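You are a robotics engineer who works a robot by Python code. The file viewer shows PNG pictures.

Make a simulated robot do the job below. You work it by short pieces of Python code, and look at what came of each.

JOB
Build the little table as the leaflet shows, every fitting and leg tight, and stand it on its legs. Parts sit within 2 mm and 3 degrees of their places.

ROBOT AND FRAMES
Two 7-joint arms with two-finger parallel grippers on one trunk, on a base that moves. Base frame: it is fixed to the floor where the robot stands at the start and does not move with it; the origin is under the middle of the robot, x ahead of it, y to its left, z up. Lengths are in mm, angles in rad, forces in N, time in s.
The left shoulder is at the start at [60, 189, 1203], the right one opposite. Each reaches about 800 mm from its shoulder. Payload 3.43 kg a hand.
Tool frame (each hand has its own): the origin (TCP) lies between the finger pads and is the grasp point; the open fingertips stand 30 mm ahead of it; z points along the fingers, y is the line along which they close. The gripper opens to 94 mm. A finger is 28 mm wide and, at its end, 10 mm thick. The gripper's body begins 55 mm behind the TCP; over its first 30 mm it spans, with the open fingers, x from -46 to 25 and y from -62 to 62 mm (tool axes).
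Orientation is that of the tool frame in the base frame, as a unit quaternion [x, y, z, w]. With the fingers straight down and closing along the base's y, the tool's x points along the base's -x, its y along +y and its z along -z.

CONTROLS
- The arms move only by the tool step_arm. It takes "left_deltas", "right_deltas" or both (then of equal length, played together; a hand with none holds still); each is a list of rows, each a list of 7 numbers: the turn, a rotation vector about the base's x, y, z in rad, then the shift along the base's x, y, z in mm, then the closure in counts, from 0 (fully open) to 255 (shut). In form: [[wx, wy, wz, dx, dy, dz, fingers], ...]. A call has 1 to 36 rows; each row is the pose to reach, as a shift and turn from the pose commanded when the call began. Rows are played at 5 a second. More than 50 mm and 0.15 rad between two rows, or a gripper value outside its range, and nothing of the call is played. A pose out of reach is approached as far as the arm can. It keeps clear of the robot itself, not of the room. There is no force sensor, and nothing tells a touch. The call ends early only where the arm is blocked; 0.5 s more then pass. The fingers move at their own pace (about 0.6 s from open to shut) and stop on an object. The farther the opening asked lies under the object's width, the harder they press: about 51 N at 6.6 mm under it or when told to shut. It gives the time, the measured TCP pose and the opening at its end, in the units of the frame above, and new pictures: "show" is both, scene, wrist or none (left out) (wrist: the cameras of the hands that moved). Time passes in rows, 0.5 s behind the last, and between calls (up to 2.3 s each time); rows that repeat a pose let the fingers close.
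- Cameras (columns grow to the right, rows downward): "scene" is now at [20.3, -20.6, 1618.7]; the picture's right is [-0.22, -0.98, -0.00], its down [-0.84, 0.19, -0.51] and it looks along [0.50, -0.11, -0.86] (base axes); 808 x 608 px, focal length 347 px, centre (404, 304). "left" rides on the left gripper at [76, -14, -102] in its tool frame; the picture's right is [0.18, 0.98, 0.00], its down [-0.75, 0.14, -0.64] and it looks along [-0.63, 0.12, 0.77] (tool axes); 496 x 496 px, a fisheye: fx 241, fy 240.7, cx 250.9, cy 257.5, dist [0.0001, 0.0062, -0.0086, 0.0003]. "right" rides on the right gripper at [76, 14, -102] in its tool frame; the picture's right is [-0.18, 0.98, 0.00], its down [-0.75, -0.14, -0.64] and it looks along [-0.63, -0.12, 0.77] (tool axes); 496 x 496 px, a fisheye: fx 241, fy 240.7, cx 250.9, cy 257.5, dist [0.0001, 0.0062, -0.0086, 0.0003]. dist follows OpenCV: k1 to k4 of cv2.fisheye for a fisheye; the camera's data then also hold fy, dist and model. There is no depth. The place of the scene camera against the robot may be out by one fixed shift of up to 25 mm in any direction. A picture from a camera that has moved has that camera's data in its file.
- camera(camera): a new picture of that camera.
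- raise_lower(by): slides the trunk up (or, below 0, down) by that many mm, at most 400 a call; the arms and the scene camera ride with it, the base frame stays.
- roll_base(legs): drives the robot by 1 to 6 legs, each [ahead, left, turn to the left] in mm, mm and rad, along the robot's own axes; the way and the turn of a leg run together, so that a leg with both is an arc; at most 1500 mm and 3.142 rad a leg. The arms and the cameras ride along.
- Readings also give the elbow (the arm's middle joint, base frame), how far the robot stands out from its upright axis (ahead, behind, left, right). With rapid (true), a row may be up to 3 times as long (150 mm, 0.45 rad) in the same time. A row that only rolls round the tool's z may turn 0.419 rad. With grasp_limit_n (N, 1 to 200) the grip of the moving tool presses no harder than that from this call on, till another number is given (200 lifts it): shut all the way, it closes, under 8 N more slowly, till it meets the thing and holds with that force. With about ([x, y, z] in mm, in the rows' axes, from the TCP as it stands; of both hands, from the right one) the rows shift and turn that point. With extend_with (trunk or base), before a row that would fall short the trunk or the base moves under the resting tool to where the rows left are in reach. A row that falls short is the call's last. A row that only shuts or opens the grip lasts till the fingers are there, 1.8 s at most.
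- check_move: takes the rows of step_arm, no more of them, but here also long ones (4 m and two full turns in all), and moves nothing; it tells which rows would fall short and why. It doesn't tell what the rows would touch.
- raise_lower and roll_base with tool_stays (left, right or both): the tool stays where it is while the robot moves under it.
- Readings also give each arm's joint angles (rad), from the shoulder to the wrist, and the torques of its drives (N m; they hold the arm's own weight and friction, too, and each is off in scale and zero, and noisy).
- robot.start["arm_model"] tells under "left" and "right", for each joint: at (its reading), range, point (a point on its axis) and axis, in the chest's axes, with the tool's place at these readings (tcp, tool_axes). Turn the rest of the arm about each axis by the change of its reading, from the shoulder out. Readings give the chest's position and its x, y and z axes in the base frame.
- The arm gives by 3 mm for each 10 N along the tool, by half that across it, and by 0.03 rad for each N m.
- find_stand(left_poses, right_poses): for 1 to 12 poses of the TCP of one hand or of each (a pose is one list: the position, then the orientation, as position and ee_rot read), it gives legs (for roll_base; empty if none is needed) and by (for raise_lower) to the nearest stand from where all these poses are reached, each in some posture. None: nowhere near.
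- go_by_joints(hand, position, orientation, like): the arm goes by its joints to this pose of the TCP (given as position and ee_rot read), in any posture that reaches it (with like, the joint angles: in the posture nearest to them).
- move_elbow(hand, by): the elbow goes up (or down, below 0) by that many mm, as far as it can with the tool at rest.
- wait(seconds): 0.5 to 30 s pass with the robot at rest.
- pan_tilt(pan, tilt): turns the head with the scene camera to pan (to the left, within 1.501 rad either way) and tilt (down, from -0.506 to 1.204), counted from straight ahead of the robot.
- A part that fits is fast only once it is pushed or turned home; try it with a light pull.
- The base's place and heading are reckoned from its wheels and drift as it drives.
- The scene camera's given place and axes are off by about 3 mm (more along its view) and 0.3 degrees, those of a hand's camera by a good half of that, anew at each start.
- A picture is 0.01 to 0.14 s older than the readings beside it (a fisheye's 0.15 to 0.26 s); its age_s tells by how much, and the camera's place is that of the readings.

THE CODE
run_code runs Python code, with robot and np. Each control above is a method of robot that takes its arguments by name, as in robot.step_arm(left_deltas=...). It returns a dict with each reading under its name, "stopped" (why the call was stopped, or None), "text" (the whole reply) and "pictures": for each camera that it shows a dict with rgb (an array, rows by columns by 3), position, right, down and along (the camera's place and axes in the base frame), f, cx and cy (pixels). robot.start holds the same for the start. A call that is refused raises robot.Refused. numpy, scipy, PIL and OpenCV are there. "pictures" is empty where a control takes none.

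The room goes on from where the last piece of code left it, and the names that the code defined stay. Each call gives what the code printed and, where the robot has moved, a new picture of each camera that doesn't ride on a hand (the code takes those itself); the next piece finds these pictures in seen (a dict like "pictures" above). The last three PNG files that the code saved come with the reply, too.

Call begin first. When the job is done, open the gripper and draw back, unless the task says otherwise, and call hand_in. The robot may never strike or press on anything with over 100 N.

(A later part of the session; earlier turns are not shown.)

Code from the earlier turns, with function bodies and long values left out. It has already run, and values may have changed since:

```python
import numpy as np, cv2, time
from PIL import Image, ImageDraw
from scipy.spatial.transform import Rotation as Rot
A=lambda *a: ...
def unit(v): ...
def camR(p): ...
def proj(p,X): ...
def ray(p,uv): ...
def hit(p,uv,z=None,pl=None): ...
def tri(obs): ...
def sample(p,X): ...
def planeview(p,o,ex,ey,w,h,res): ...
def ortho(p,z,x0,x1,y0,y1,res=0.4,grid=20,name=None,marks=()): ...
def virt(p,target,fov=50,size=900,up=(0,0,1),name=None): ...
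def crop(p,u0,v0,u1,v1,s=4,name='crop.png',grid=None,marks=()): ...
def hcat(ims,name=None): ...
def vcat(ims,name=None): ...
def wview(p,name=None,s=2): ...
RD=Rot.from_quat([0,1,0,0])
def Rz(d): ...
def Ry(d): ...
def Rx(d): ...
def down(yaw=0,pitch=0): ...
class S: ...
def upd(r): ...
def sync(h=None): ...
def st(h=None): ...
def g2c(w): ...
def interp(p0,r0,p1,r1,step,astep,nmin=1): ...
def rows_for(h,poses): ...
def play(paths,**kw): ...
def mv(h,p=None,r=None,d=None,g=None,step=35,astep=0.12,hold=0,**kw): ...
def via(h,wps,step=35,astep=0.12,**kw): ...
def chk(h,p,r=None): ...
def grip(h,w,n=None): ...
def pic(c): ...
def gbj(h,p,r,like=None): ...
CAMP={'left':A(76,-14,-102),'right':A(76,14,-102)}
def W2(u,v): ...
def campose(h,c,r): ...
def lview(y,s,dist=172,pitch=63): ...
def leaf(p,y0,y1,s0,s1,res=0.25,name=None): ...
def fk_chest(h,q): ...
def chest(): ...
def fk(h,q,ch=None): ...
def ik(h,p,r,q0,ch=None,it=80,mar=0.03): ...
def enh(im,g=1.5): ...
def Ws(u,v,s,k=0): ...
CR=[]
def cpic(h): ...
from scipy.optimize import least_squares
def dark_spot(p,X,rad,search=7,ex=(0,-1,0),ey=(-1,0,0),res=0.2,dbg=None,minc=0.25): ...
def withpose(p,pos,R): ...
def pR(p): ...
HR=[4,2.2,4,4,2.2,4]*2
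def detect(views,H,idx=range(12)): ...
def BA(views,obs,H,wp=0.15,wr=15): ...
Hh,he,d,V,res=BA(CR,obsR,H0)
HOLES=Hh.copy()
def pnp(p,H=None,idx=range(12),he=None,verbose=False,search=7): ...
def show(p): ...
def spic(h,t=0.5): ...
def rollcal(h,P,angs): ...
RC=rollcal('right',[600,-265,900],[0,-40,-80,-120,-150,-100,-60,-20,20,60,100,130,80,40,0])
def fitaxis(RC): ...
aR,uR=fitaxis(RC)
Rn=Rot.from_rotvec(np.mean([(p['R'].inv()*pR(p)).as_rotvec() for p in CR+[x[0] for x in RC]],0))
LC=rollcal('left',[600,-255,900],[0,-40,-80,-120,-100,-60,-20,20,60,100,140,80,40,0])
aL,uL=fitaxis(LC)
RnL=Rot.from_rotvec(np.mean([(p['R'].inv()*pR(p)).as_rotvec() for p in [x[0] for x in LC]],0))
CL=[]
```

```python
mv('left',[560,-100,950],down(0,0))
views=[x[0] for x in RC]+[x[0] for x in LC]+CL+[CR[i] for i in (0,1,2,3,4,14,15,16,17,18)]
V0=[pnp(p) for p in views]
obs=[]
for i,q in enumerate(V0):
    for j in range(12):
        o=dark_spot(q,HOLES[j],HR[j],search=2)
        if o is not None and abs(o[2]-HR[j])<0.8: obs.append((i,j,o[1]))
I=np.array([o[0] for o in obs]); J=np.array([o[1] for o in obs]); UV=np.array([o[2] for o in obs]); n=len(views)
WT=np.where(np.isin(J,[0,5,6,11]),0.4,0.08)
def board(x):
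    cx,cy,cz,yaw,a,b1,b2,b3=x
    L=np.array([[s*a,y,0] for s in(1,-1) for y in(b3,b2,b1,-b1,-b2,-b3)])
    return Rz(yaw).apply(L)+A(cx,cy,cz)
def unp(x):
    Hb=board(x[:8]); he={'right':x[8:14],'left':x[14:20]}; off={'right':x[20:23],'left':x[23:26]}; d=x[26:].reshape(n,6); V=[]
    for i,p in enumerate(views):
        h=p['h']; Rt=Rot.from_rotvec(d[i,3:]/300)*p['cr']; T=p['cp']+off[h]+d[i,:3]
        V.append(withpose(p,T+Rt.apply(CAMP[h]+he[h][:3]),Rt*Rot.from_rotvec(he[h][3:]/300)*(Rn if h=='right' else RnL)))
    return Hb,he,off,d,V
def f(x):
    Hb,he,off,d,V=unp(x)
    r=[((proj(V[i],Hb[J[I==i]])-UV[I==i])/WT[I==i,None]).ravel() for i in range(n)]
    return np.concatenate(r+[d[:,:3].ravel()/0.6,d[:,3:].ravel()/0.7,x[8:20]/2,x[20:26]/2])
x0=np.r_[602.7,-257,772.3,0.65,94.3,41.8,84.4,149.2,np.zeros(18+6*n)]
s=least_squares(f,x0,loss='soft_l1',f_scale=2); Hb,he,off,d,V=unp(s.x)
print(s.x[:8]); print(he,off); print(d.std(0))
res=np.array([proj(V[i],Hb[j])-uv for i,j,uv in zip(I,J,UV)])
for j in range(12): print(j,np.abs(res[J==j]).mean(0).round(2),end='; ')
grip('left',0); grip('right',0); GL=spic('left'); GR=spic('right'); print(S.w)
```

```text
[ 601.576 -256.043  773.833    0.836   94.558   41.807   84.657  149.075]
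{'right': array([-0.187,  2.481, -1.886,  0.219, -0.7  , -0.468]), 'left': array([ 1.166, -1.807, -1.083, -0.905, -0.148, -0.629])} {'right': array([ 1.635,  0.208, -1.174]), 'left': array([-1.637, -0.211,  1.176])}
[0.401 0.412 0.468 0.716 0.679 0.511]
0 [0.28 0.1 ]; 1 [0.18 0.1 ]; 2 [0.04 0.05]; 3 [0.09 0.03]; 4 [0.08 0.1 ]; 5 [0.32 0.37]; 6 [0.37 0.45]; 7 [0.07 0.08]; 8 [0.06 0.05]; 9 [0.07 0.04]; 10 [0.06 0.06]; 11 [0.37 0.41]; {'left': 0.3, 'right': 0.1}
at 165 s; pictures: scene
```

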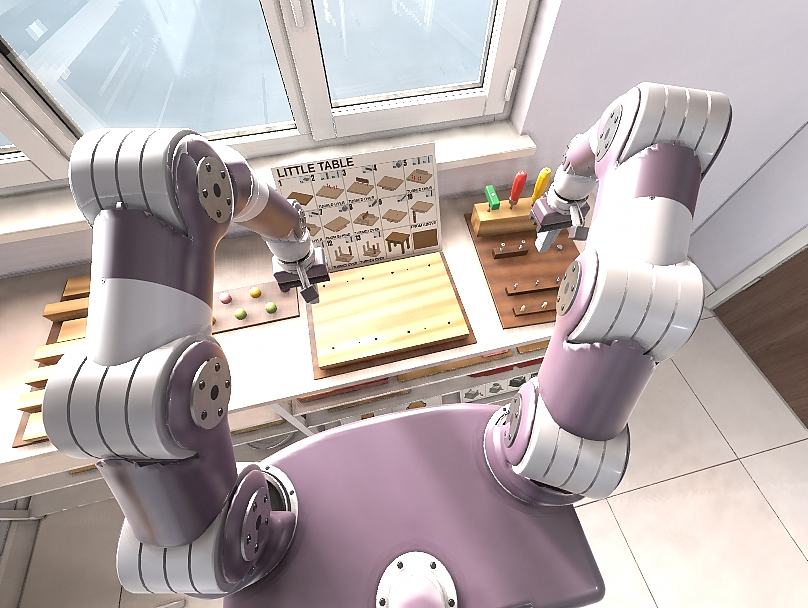

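```python
BX=s.x[:8].copy(); HOLES=board(BX)
CT={h:CAMP[h]+he[h][:3] for h in he}; CRot={h:Rot.from_rotvec(he[h][3:]/300)*(Rn if h=='right' else RnL) for h in he}
lib5=r'''
def toolcam(p): return withpose(p,CT[p['h']],CRot[p['h']])
def cmdcam(p):
    h=p['h']; return withpose(p,p['cp']+p['cr'].apply(CT[h]),p['cr']*CRot[h])
def tool_of(q):
    h=q['h']; R=pR(q)*CRot[h].inv(); return q['position']-R.apply(CT[h]),R
def gview(q,o,ex,ey,u0,u1,v0,v1,res=0.1,grid=5,marks=(),name=None,gain=1.0,lines=()):
    """view on plane o+u*ex+v*ey; u to the right, v downward; marks are 3D points (drawn where they are seen)"""
    o=A(o);ex=A(ex);ey=A(ey)
    im=planeview(q,o+u0*ex+v0*ey,ex,ey,u1-u0,v1-v0,res)
    if gain!=1: im=np.clip(im.astype(float)*gain,0,255).astype(np.uint8)
    I=Image.fromarray(im); d=ImageDraw.Draw(I,'RGBA')
    if grid:
        for u in np.arange(np.ceil(u0/grid)*grid,u1,grid):
            x=(u-u0)/res; d.line([(x,0),(x,I.size[1])],fill=(0,200,255,110 if abs(u)<1e-6 else 45)); d.text((x+2,2),'%g'%u,fill=(0,90,255,255))
        for v in np.arange(np.ceil(v0/grid)*grid,v1,grid):
            y=(v-v0)/res; d.line([(0,y),(I.size[0],y)],fill=(0,200,255,110 if abs(v)<1e-6 else 45)); d.text((2,y+1),'%g'%v,fill=(0,90,255,255))
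    nrm=np.cross(ex,ey); c=np.asarray(q['position'],float)
    def to(m):
        m=A(m); t=np.dot(o-c,nrm)/np.dot(m-c,nrm); w=c+(m-c)*t-o; return ((w@ex-u0)/res,(w@ey-v0)/res)
    for m in marks:
        x,y=to(m); d.line([(x-7,y),(x+7,y)],fill=(255,0,0,255)); d.line([(x,y-7),(x,y+7)],fill=(255,0,0,255))
    for L in lines: d.line([to(m) for m in L],fill=(0,255,0,200))
    if name: I.save(name)
    return I
def circ(c,r,ax=(0,0,1),n=32):
    ax=unit(ax); a=unit(np.cross(ax,[0.3,0.5,0.81])); b=np.cross(ax,a)
    return [A(c)+r*(np.cos(t)*a+np.sin(t)*b) for t in np.linspace(0,2*np.pi,n+1)]
'''
open('lib5.py','w').write(lib5); exec(lib5)
print(CT)
grip('left',94); grip('right',94); GL2=spic('left'); GR2=spic('right')
hcat([gview(toolcam(p),[14,0,0],[0,-1,0],[0,0,1],-30,30,-30,45,0.1) for p in (GL,GR)],'a.png')
hcat([gview(toolcam(p),[0,47*s_,0],[1,0,0],[0,0,1],-30,30,-30,45,0.15) for p in (GL2,GR2) for s_ in(1,-1)],'b.png')
```

```text
{'right': array([  75.813,   16.481, -103.886]), 'left': array([  77.166,  -15.807, -103.083])}
at 168 s; pictures: scene, a.png, b.png
```

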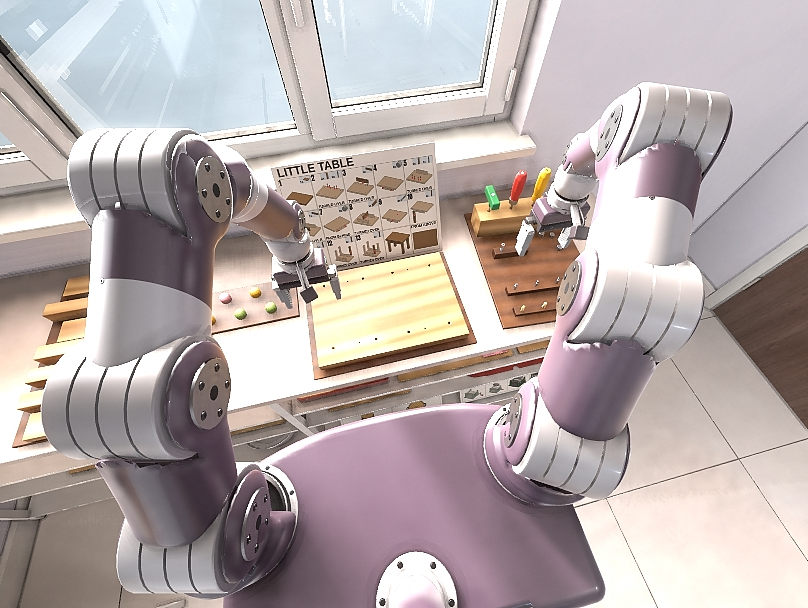

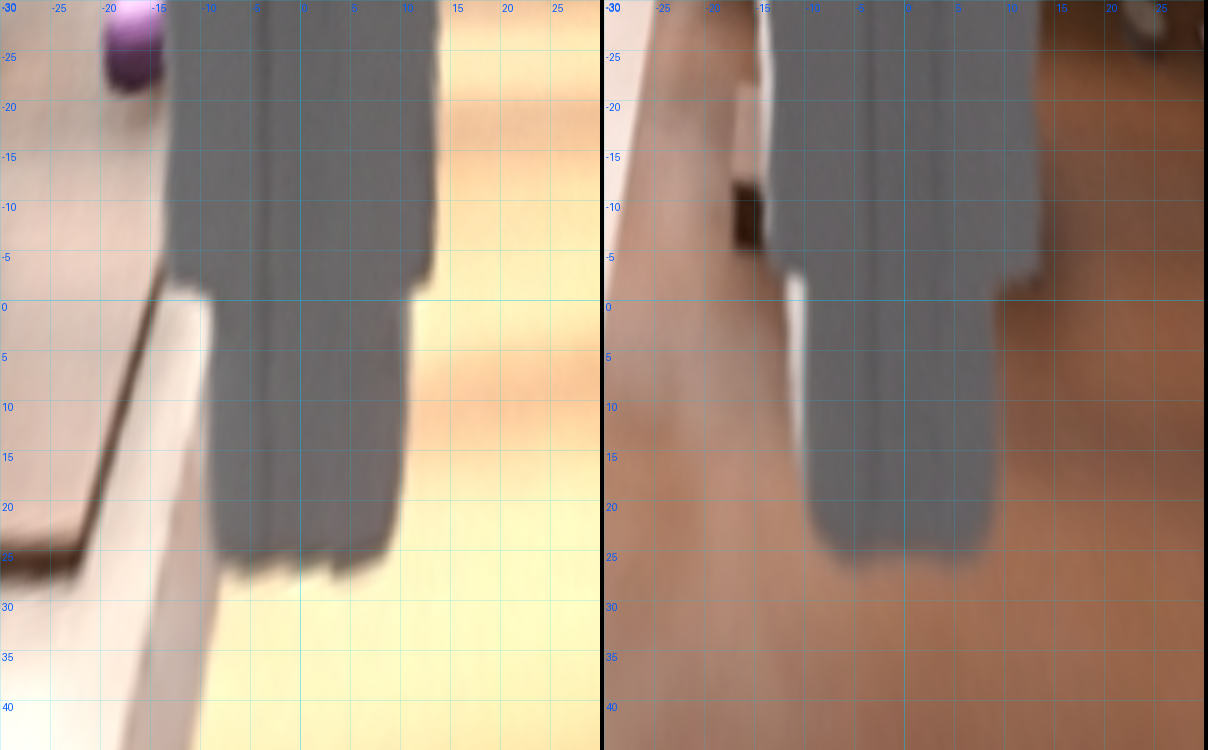

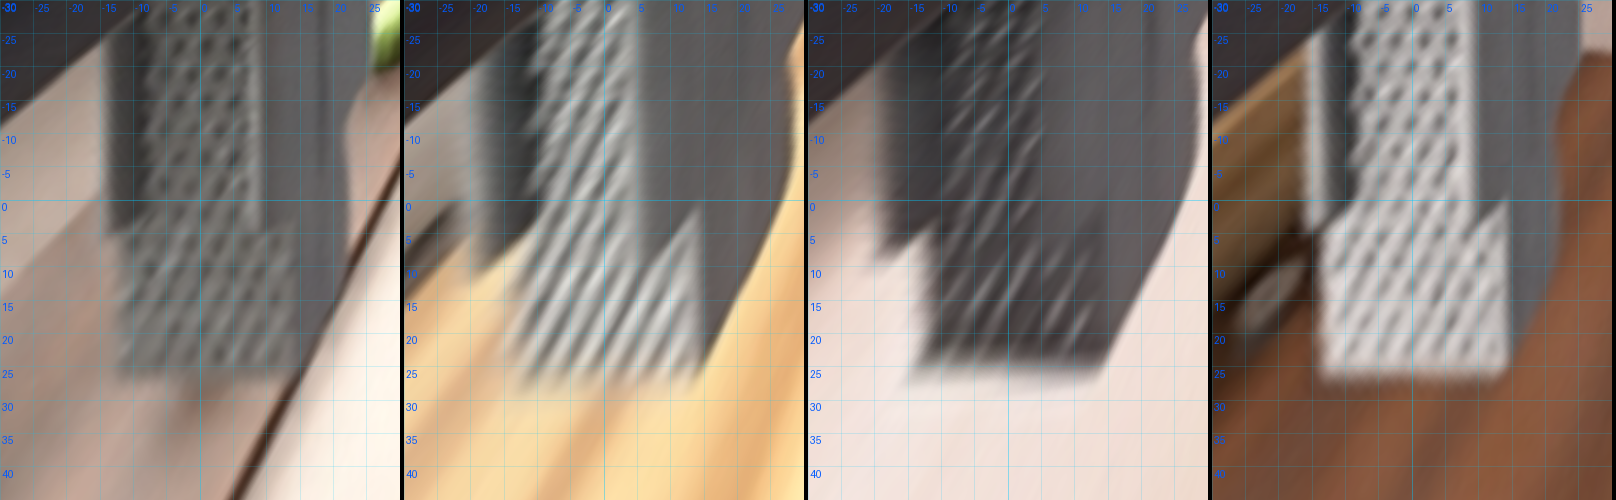

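```python
via('left',[([560,150,980],down(30,15)),([640,380,960],down(40,30))]); L1=spic('left'); st('left')
mv('left',[520,440,930],down(30,10)); L2=spic('left'); st('left')
mv('left',[690,300,900],down(60,35)); L3=spic('left'); st('left')
hcat([wview(L1,s=1.6),wview(L2,s=1.6)],'a.png'); wview(L3,'b.png')
```

```text
left pos [641.  379.9 962.4] err [ 1.  -0.1  2.4] rerr(deg) [ 0.   0.1 -0. ] w 93.4 q [ 0.69  0.96  0.19  1.14 -0.02  0.33  0.03] tq [ -0.1 -12.5  -7.6  -5.4  -0.1  -0.5   0.1] t 172.4
left pos [519.  439.  932.3] err [-1.  -1.   2.3] rerr(deg) [ 0.4 -0.2 -0.1] w 93.4 q [ 0.93  1.08  0.11  1.    0.1   0.78 -0.47] tq [ -0.1 -12.7  -7.5  -5.4  -0.   -0.1   0. ] t 174.9
left pos [691.3 298.4 900.7] err [ 1.3 -1.6  0.7] rerr(deg) [ 0.2  0.1 -0.1] w 93.4 q [ 0.42  1.02  0.44  0.9  -0.93  0.44  1.42] tq [  0.1 -12.8  -7.4  -5.   -0.4  -0.1   0. ] t 177.2
at 177 s; pictures: scene, a.png, b.png
```

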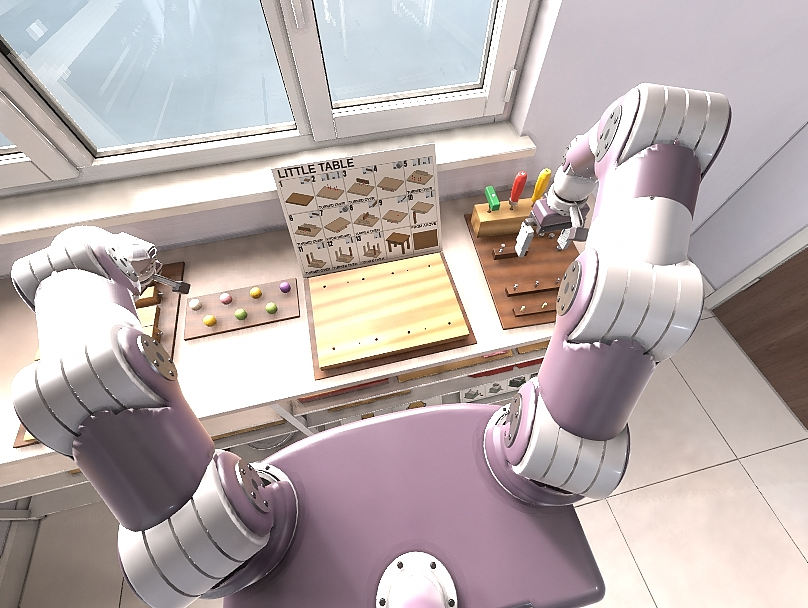

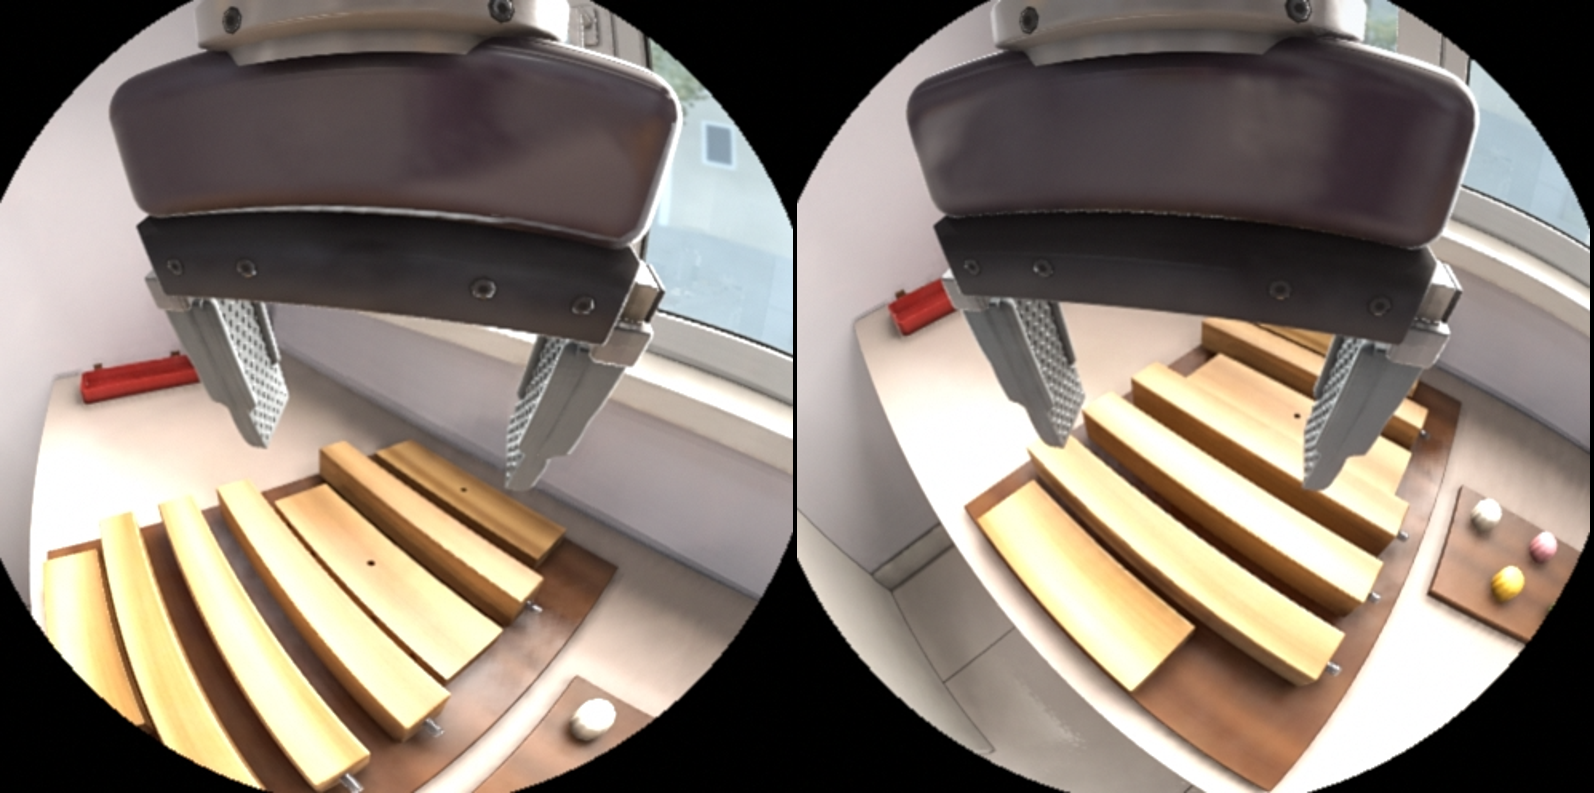

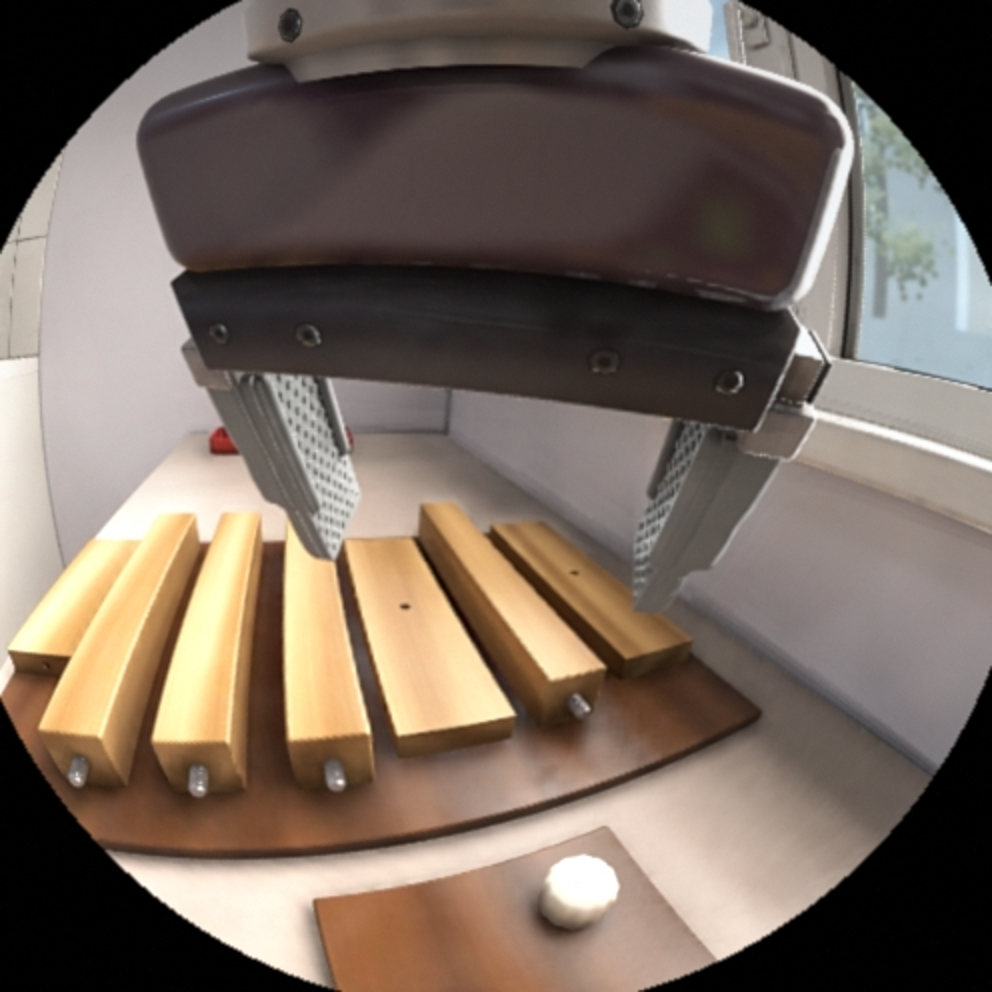

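```python
l1,l2,l3=[cmdcam(p) for p in (L1,L2,L3)]
for k,o in {'rail1hole':[(l1,Ws(371,563,1.6)),(l2,Ws(1297,415,1.6,1)),(l3,W2(405,606))],'rail2hole':[(l1,Ws(464,490,1.6)),(l3,W2(574,573))],
 'leg3 corner far':[(l1,Ws(451,692,1.6)),(l2,Ws(1409,506,1.6,1)),(l3,W2(372,736))],'leg3 corner near':[(l1,Ws(407,727,1.6)),(l3,W2(287,741))],
 'leg2 far':[(l1,Ws(370,757,1.6)),(l2,Ws(1382,566,1.6,1)),(l3,W2(229,742))],'leg1 far':[(l2,Ws(1343,634,1.6,1)),(l3,W2(101,738))],'leg1 near':[(l2,Ws(1318,676,1.6,1)),(l3,W2(39,731))],
 'matcorner':[(l1,Ws(616,567,1.6)),(l2,Ws(1461,402,1.6,1)),(l3,W2(762,711))],'leg3 end':[(l1,Ws(248,480,1.6)),(l2,Ws(1160,364,1.6,1))],'stud3':[(l1,Ws(439,731,1.6)),(l2,Ws(1405,537,1.6,1)),(l3,W2(337,783))]}.items():
    Xx,e=tri(o); print(k,Xx.round(1),e)
ortho(l3,762,420,930,260,660,0.5,20,'a.png'); ortho(l2,784,420,930,260,660,0.5,20,'b.png')
```

```text
rail1hole [706.6 456.4 768.8] [1.17, 0.81, 0.62]
rail2hole [847.2 475.3 772.3] [0.64, 0.64]
leg3 corner far [663.6 329.3 784.5] [1.28, 0.76, 0.61]
leg3 corner near [628.1 327.9 787.7] [0.71, 0.71]
leg2 far [602.1 328.3 785. ] [2.16, 1.21, 1.47]
leg1 far [543.4 330.  784.7] [0.79, 0.79]
leg1 near [511.2 328.5 786.1] [1.69, 1.69]
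matcorner [894.  299.9 749.8] [0.66, 0.58, 0.46]
leg3 end [658.3 587.6 788.7] [0.54, 0.54]
stud3 [646.  317.7 769.1] [1.18, 1.1, 0.73]
at 177 s; pictures: a.png, b.png
```

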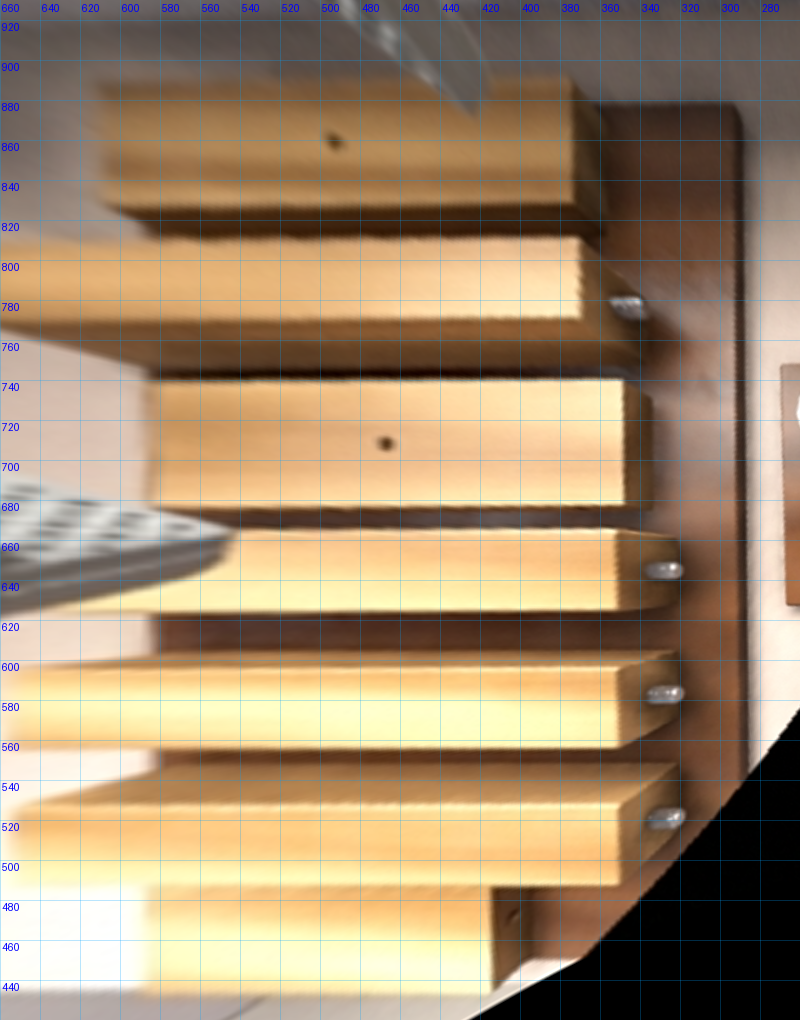

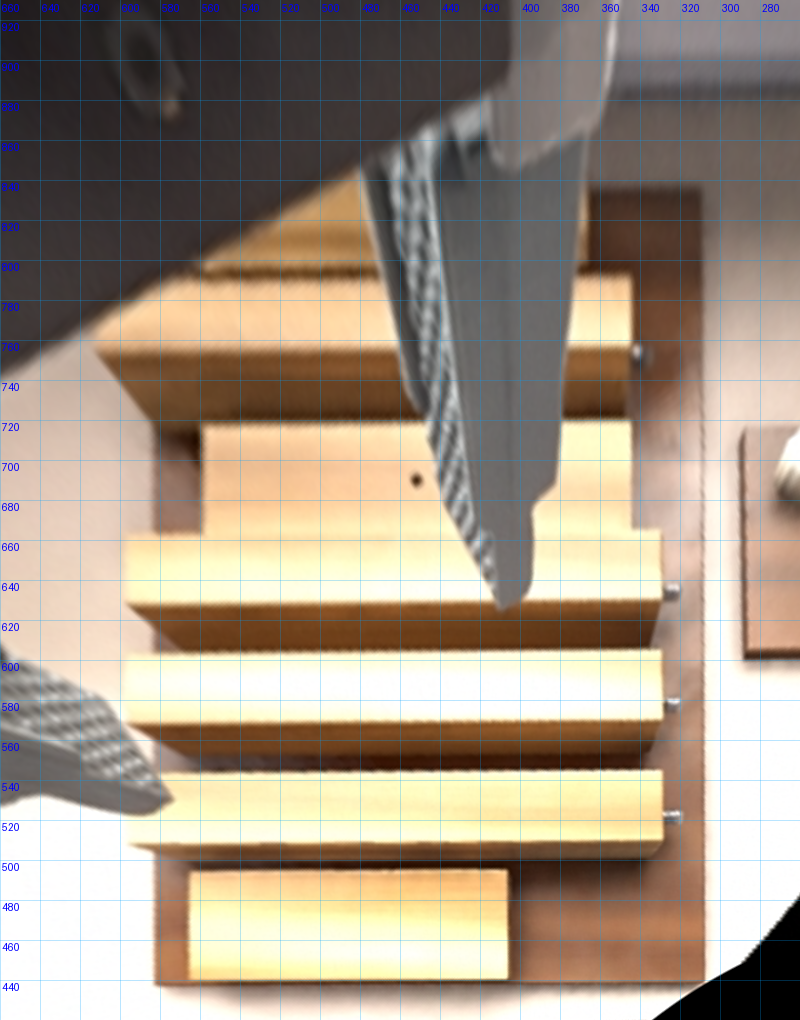

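```python
ch0=(A(0,0,1200),np.eye(3))
for dz in(-150,-200,-250,-300,-350,-400,-450,-500,-550):
    ok=[]
    q=A(0,0.8,0.3,1.3,0,0.7,0)
    for rad in range(400,140,-20):
        q,e,ea=ik('right',[59+rad,-187,1200+dz],RD,q,ch0)
        if e<1 and ea<.3: ok.append(rad)
    q=A(0,0.8,0.3,1.3,0,0.7,0)
    for rad in range(400,700,10):
        q,e,ea=ik('right',[59+rad,-187,1200+dz],RD,q,ch0)
        if e<1 and ea<.3: ok.append(rad)
    print(dz,min(ok),max(ok))
mv('left',[480,0,960],down(0,0)); mv('left',[520,-20,860],down(-60,40)); p=spic('left'); q=pnp(p); print(q['n'],q['res']); LB=q
wview(p,'a.png')
hcat([gview(q,[0,-68.5,0],[-1,0,0],[0,0,-1],-560,-440,-790,-730,0.15,5),gview(q,[0,0,773.8],[0,-1,0],[-1,0,0],30,110,-520,-440,0.15,5)],'b.png')
```

```text
-150 160 500
-200 160 530
-250 160 540
-300 160 550
-350 160 560
-400 160 550
-450 160 540
-500 160 510
-550 160 480
3 0.05712516262966005
at 183 s; pictures: scene, a.png, b.png
```

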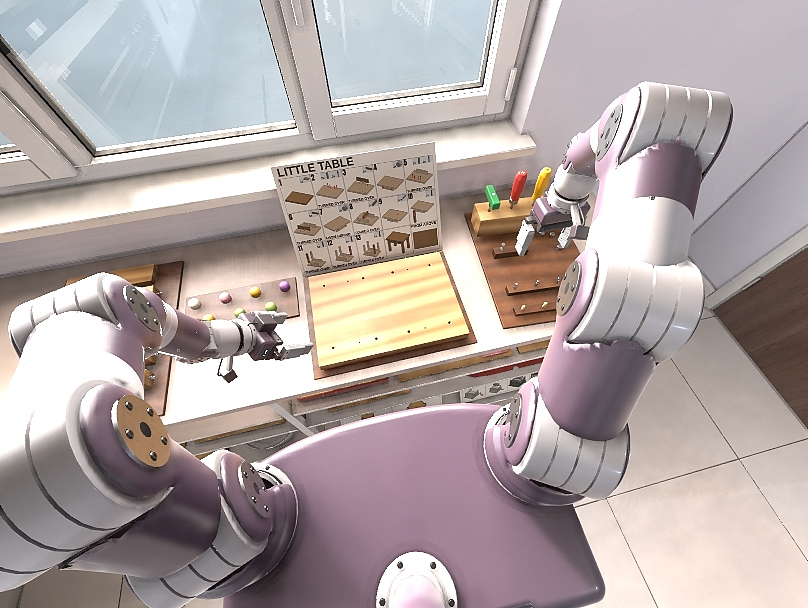

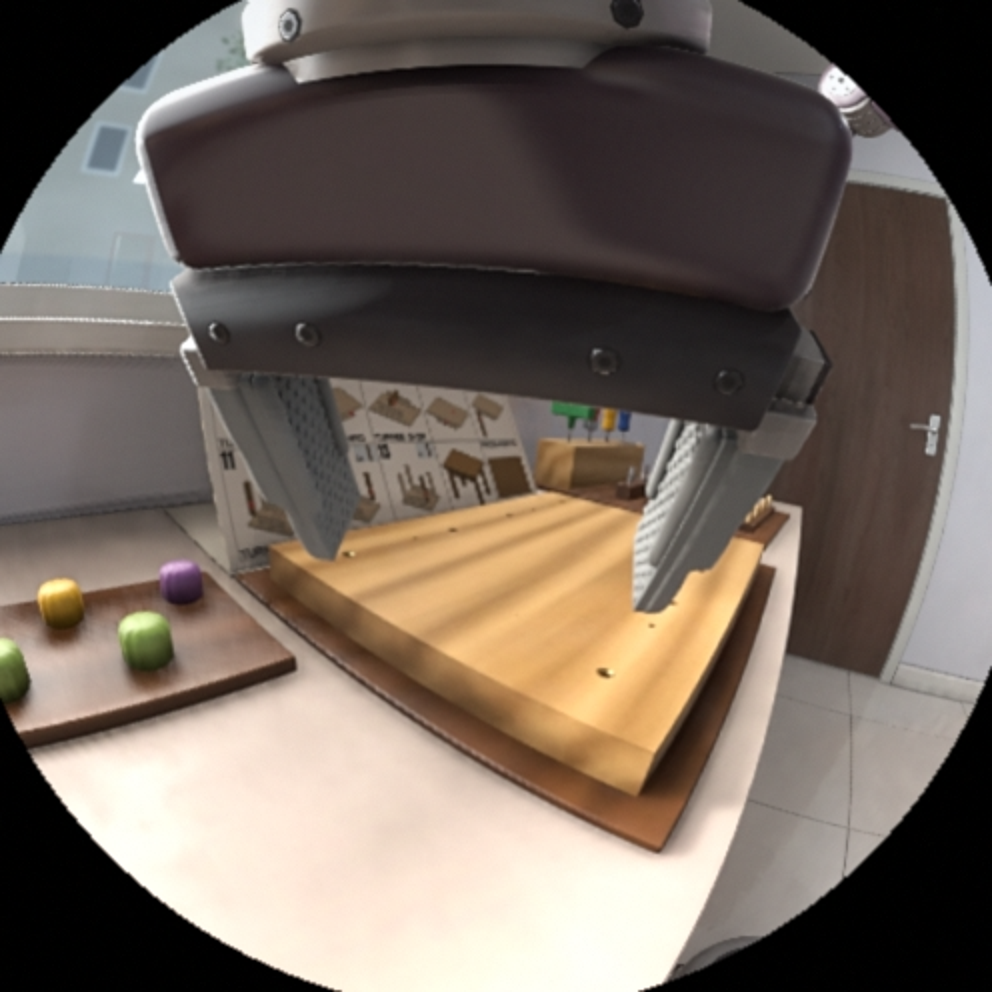

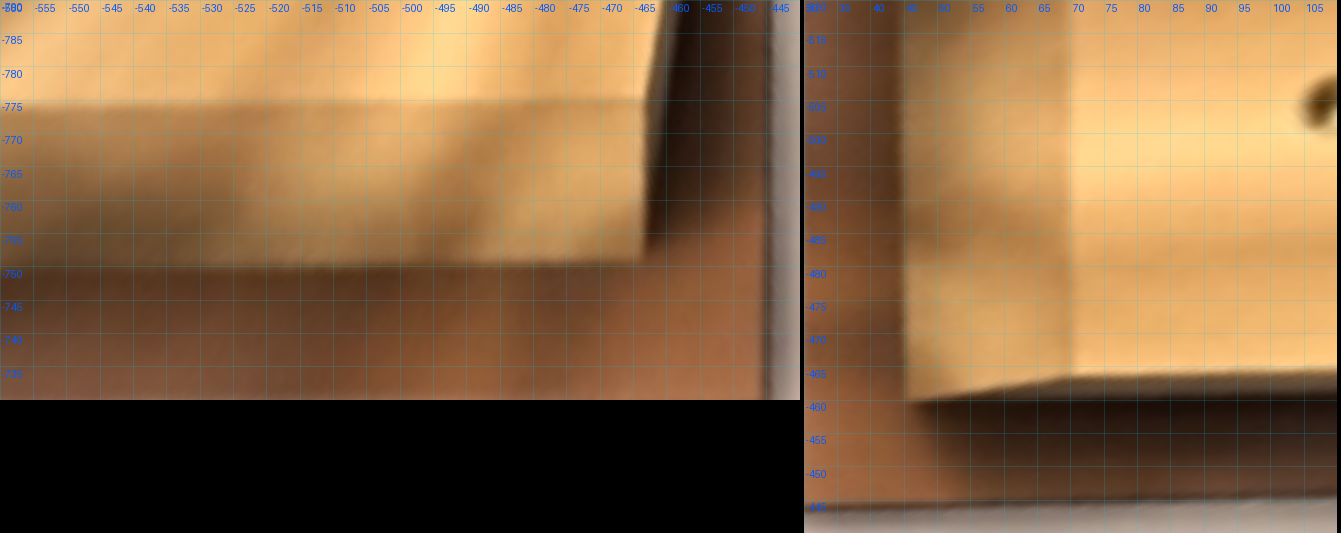

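```python
mv('left',[480,30,920],down(-60,20))
D1=A(509,-611,781)
vs=[]
for yaw in(0,-90):
    mv('right',D1+A(0,0,58),down(yaw,0),astep=0.3); vs.append(cmdcam(spic('right')))
def sideview(q,P,w=12,up=8,dn=30,res=0.08,grid=5,**kw):
    """vertical plane through P facing the camera; u to the right, v down from P"""
    a=A(P)-q['position']; a[2]=0; a=unit(a); r=np.cross(a,[0,0,1])
    return gview(q,P,r,[0,0,-1],-w,w,-up,dn,res,grid,**kw),r
ims=[sideview(q,D1,15,15,35) for q in vs]; print([i[1] for i in ims])
hcat([i[0] for i in ims],'a.png')
```

```text
[array([-0.212, -0.977,  0.   ]), array([-0.977,  0.212,  0.   ])]
at 189 s; pictures: scene, a.png
```

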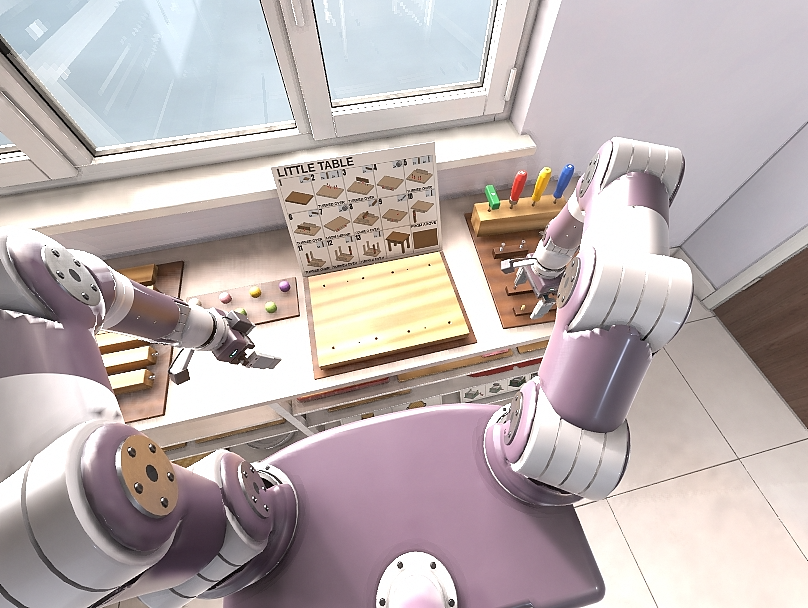

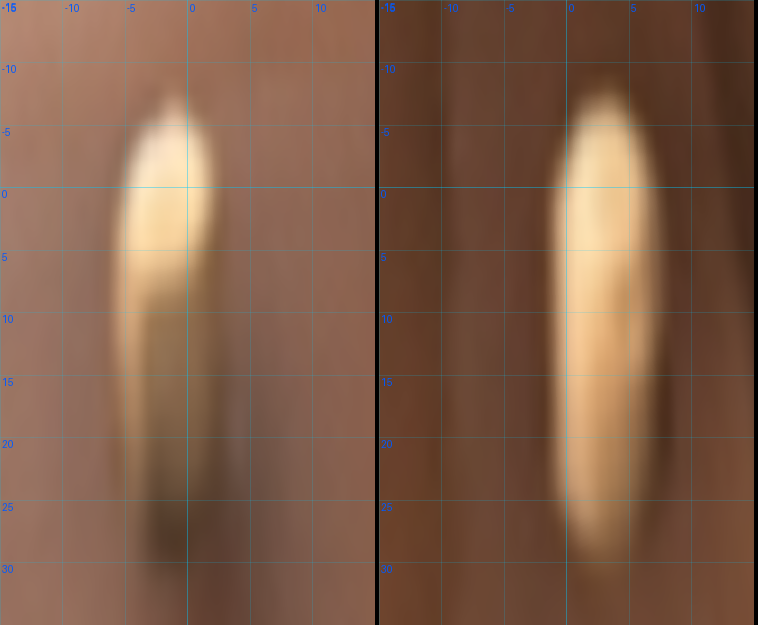

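```python
TIP=26.3
D1=A(506.4,-608.6,781)
mv('right',D1+A(0,0,58),down(0,0),astep=0.3,g=g2c(30))
mv('right',D1+A(0,0,TIP-12),step=15,hold=1); pa=spic('right'); st('right')
print(grip('right',0)); pb=spic('right')
mv('right',d=[0,0,40],step=10); pc=spic('right'); st('right')
hcat([gview(toolcam(p),[0,0,0],[0,-1,0],[0,0,1],-20,20,0,70,0.1) for p in (pa,pb,pc)],'a.png')
```

```text
right pos [ 508.1 -608.6  794. ] err [ 1.7  0.  -1.3] rerr(deg) [ 0.1  0.  -0.3] w 29.4 q [ 0.56  0.93  0.51  1.36  0.    0.34 -0.56] tq [  0.7 -16.6  -6.4  -2.4  -0.3  -0.1   0.1] t 192.6
5.7
right pos [ 508.  -609.9  833. ] err [ 1.6 -1.3 -2.3] rerr(deg) [0.1 0.1 0. ] w 5.8 q [ 0.56  0.82  0.5   1.43  0.    0.39 -0.57] tq [  0.8 -16.   -6.8  -2.6  -0.3  -0.2   0.1] t 195.5
at 196 s; pictures: scene, a.png
```

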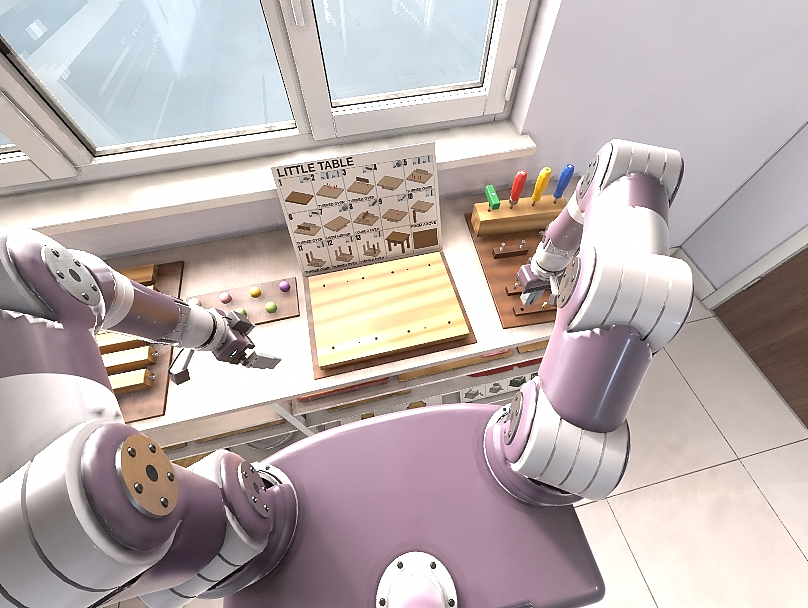

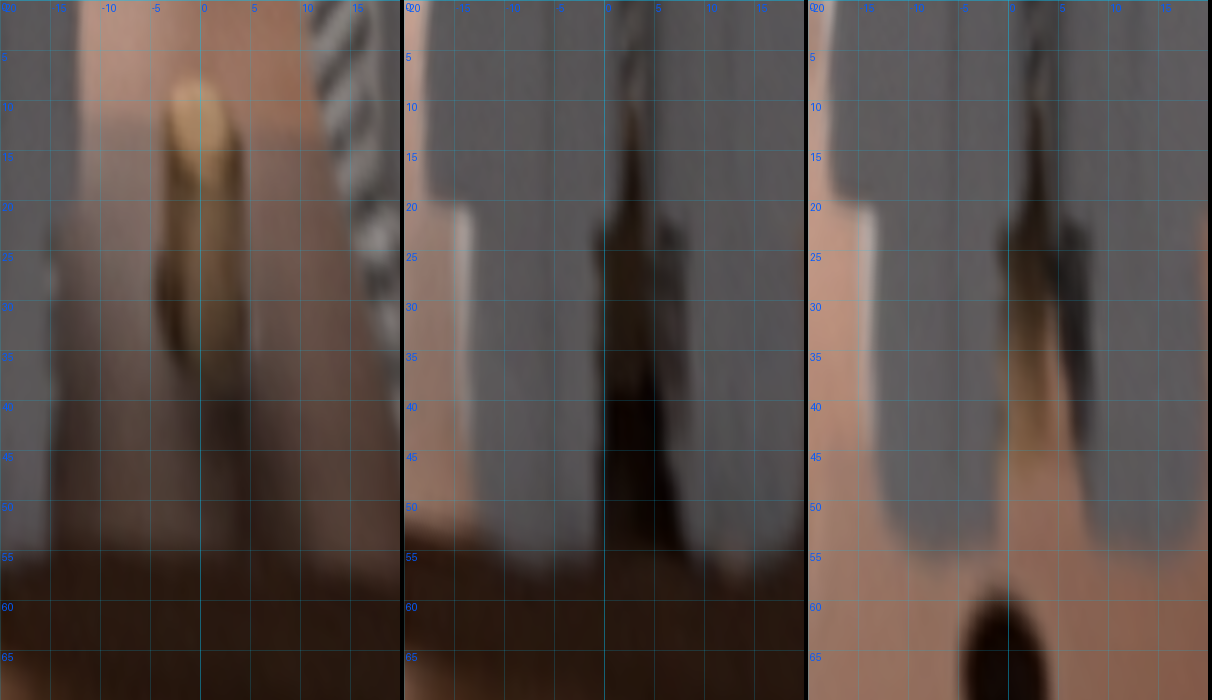

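```python
h9=HOLES[9]; print(HOLES.round(1))
via('right',[([506,-608,880],),(h9+A(0,0,100),)])
mv('right',h9+A(-1.6,0,TIP+18+12),step=15)
via('left',[([500,-60,880],down(-90,45)),(h9+A(0,130,55),down(-90,45),20)]); st()
pr=spic('right'); pl=cpic('left'); qr=pnp(pr); ql=pnp(pl)
T,R=tool_of(qr); print(qr['n'],qr['res'],T,T-pr['cp'],np.degrees((R*pr['cr'].inv()).as_rotvec()))
print(ql and (ql['n'],ql['res']))
ql=ql or cmdcam(pl)
hcat([wview(pl,s=1.5),gview(ql,h9,[-1,0,0],[0,0,-1],-25,25,-55,15,0.1,marks=[h9])],'a.png')
```

```text
[[ 693.9 -105.6  773.8]
 [ 694.9 -170.   773.8]
 [ 695.5 -212.9  773.8]
 [ 696.7 -296.5  773.8]
 [ 697.4 -339.3  773.8]
 [ 698.3 -403.7  773.8]
 [ 504.9 -108.4  773.8]
 [ 505.8 -172.8  773.8]
 [ 506.4 -215.6  773.8]
 [ 507.6 -299.2  773.8]
 [ 508.3 -342.1  773.8]
 [ 509.2 -406.5  773.8]]
left pos [ 507.5 -169.8  830. ] err [-0.139 -0.576  1.167] rerr(deg) [0.  0.2 0.2] w 93.4 q [-0.04  0.55  1.31  0.96  1.3   0.82 -2.69] tq [-0.1 -8.4 -5.1 -3.   0.2  0.8  0. ] t 202.8
right pos [ 508.  -299.2  827.9] err [ 1.961  0.024 -2.233] rerr(deg) [ 0.  -0.1  0. ] w 5.8 q [-0.26  0.7   0.62  1.6  -0.    0.22  0.26] tq [  0.6 -14.4  -6.2  -1.8  -0.4  -0.1   0.1] t 202.8
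6 0.48068882259295265 [ 507.92  -298.965  828.97 ] [ 1.881  0.26  -1.163] [-0.006  0.003  0.031]
(6, np.float64(0.3687394980861427))
at 203 s; pictures: scene, a.png
```

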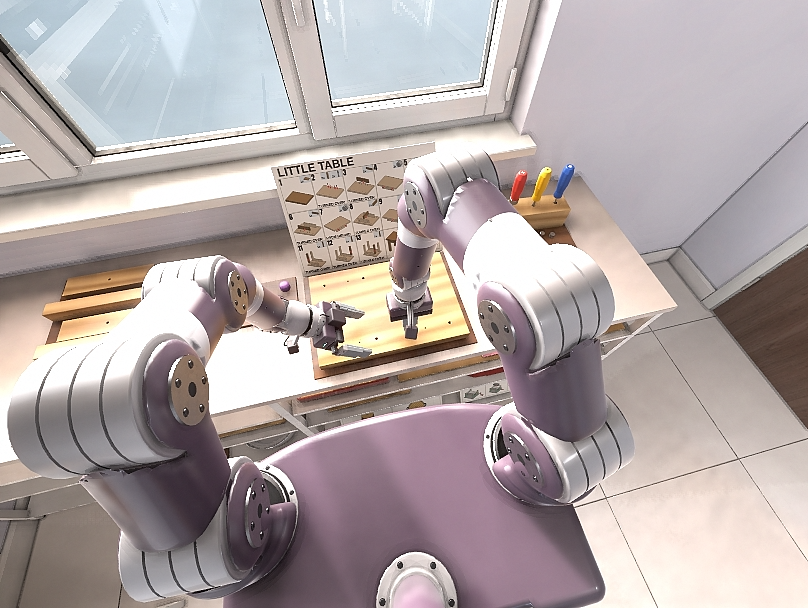

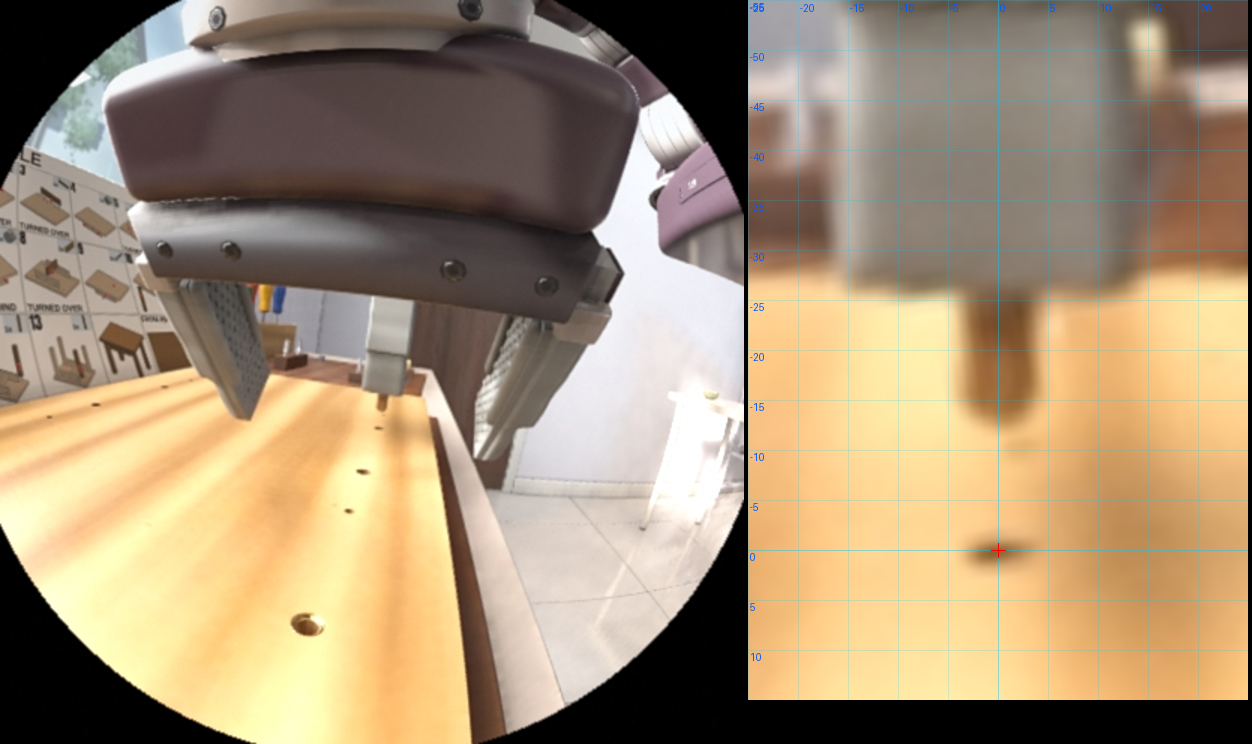

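```python
def look(h,ref=None,t=0.5,quiet=False,**kw):
    p=spic(h,t) if t else cpic(h); q=pnp(cmdcam(p),**kw)
    if q is None: print('no pnp'); return None,None,cmdcam(p)
    T,R=tool_of(q)
    if not quiet: print(h,'n',q['n'],'res %.2f'%q['res'],'rel',(T-(0 if ref is None else ref)).round(2),'true-cmd',(T-p['cp']).round(2),'rot',np.degrees((R*p['cr'].inv()).as_rotvec()).round(2),'read-cmd',(p['tcp']-p['cp']).round(1),'w',S.w[h])
    return T,R,q
ims=[]
def obs(P,w=20,up=45,dn=10,res=0.15):
    p=cpic('left'); q=pnp(cmdcam(p)) or cmdcam(p); return gview(q,P,[-1,0,0],[0,0,-1],-w,w,-up,dn,res,marks=[P])
for dz in(-11,-5,-4,-4):
    mv('right',d=[0,0,dz],step=3); look('right',h9); ims.append(obs(h9))
hcat(ims,'a.png')
```

```text
right n 6 res 0.41 rel [ 0.25  0.4  44.14] true-cmd [ 1.85  0.4  -1.16] rot [0.04 0.05 0.08] read-cmd [ 1.2 -0.2 -0.9] w 5.8
right n 6 res 0.34 rel [-0.33  0.15 39.43] true-cmd [ 1.27  0.15 -0.87] rot [0.07 0.05 0.13] read-cmd [ 2.  -1.3 -1.1] w 5.8
right n 6 res 0.56 rel [ 0.21  0.07 37.04] true-cmd [1.81 0.07 0.74] rot [-0.06  0.05  0.03] read-cmd [ 1.9 -1.   0.6] w 5.8
right n 6 res 0.37 rel [ 0.33  0.05 35.05] true-cmd [1.93 0.05 2.75] rot [-0.01  0.11  0.08] read-cmd [ 1.1 -1.3  1.7] w 5.8
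at 208 s; pictures: scene, a.png
```

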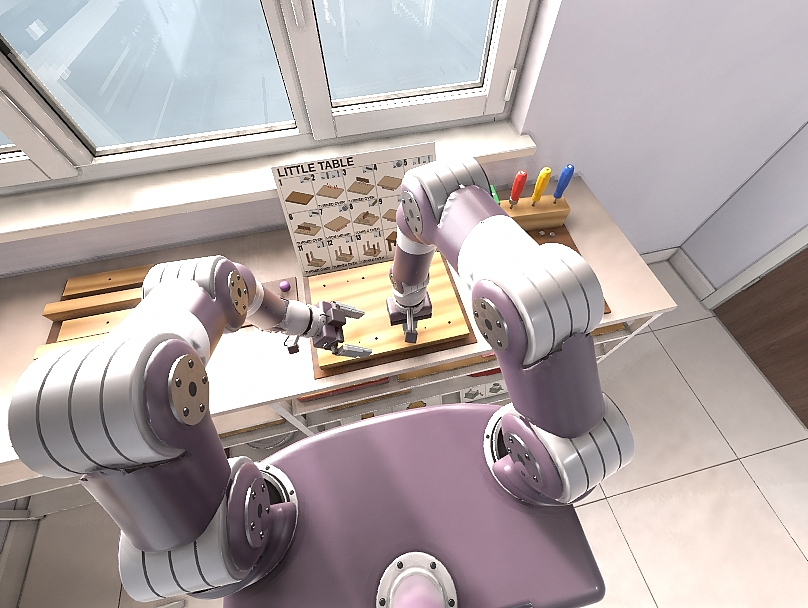

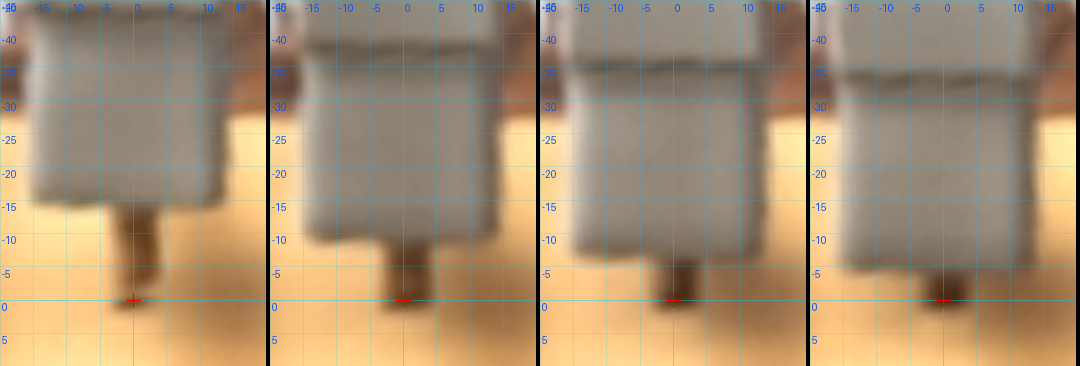

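```python
ims=[]
for dz in(-4,-3,-3,-3):
    mv('right',d=[0,0,dz],step=3); T,R,q=look('right',h9); ims.append(obs(h9))
hcat(ims,'a.png')
```

```text
right n 6 res 0.54 rel [ 0.27  0.04 32.93] true-cmd [1.87 0.04 4.63] rot [-0.05  0.1   0.04] read-cmd [ 1.8 -1.2  3.9] w 5.8
right n 6 res 0.43 rel [ 0.47 -0.03 30.97] true-cmd [ 2.07 -0.03  5.67] rot [-0.    0.15  0.08] read-cmd [ 2.3 -0.4  5.9] w 5.8
right n 6 res 0.39 rel [ 0.7  -0.05 29.64] true-cmd [ 2.3  -0.05  7.34] rot [-0.01  0.1   0.08] read-cmd [2.  0.2 7.3] w 5.8
right n 6 res 0.38 rel [ 0.73 -0.   27.77] true-cmd [ 2.33 -0.    8.47] rot [-0.03 -0.04  0.07] read-cmd [ 3.  -0.1  7.8] w 5.8
at 212 s; pictures: scene, a.png
```

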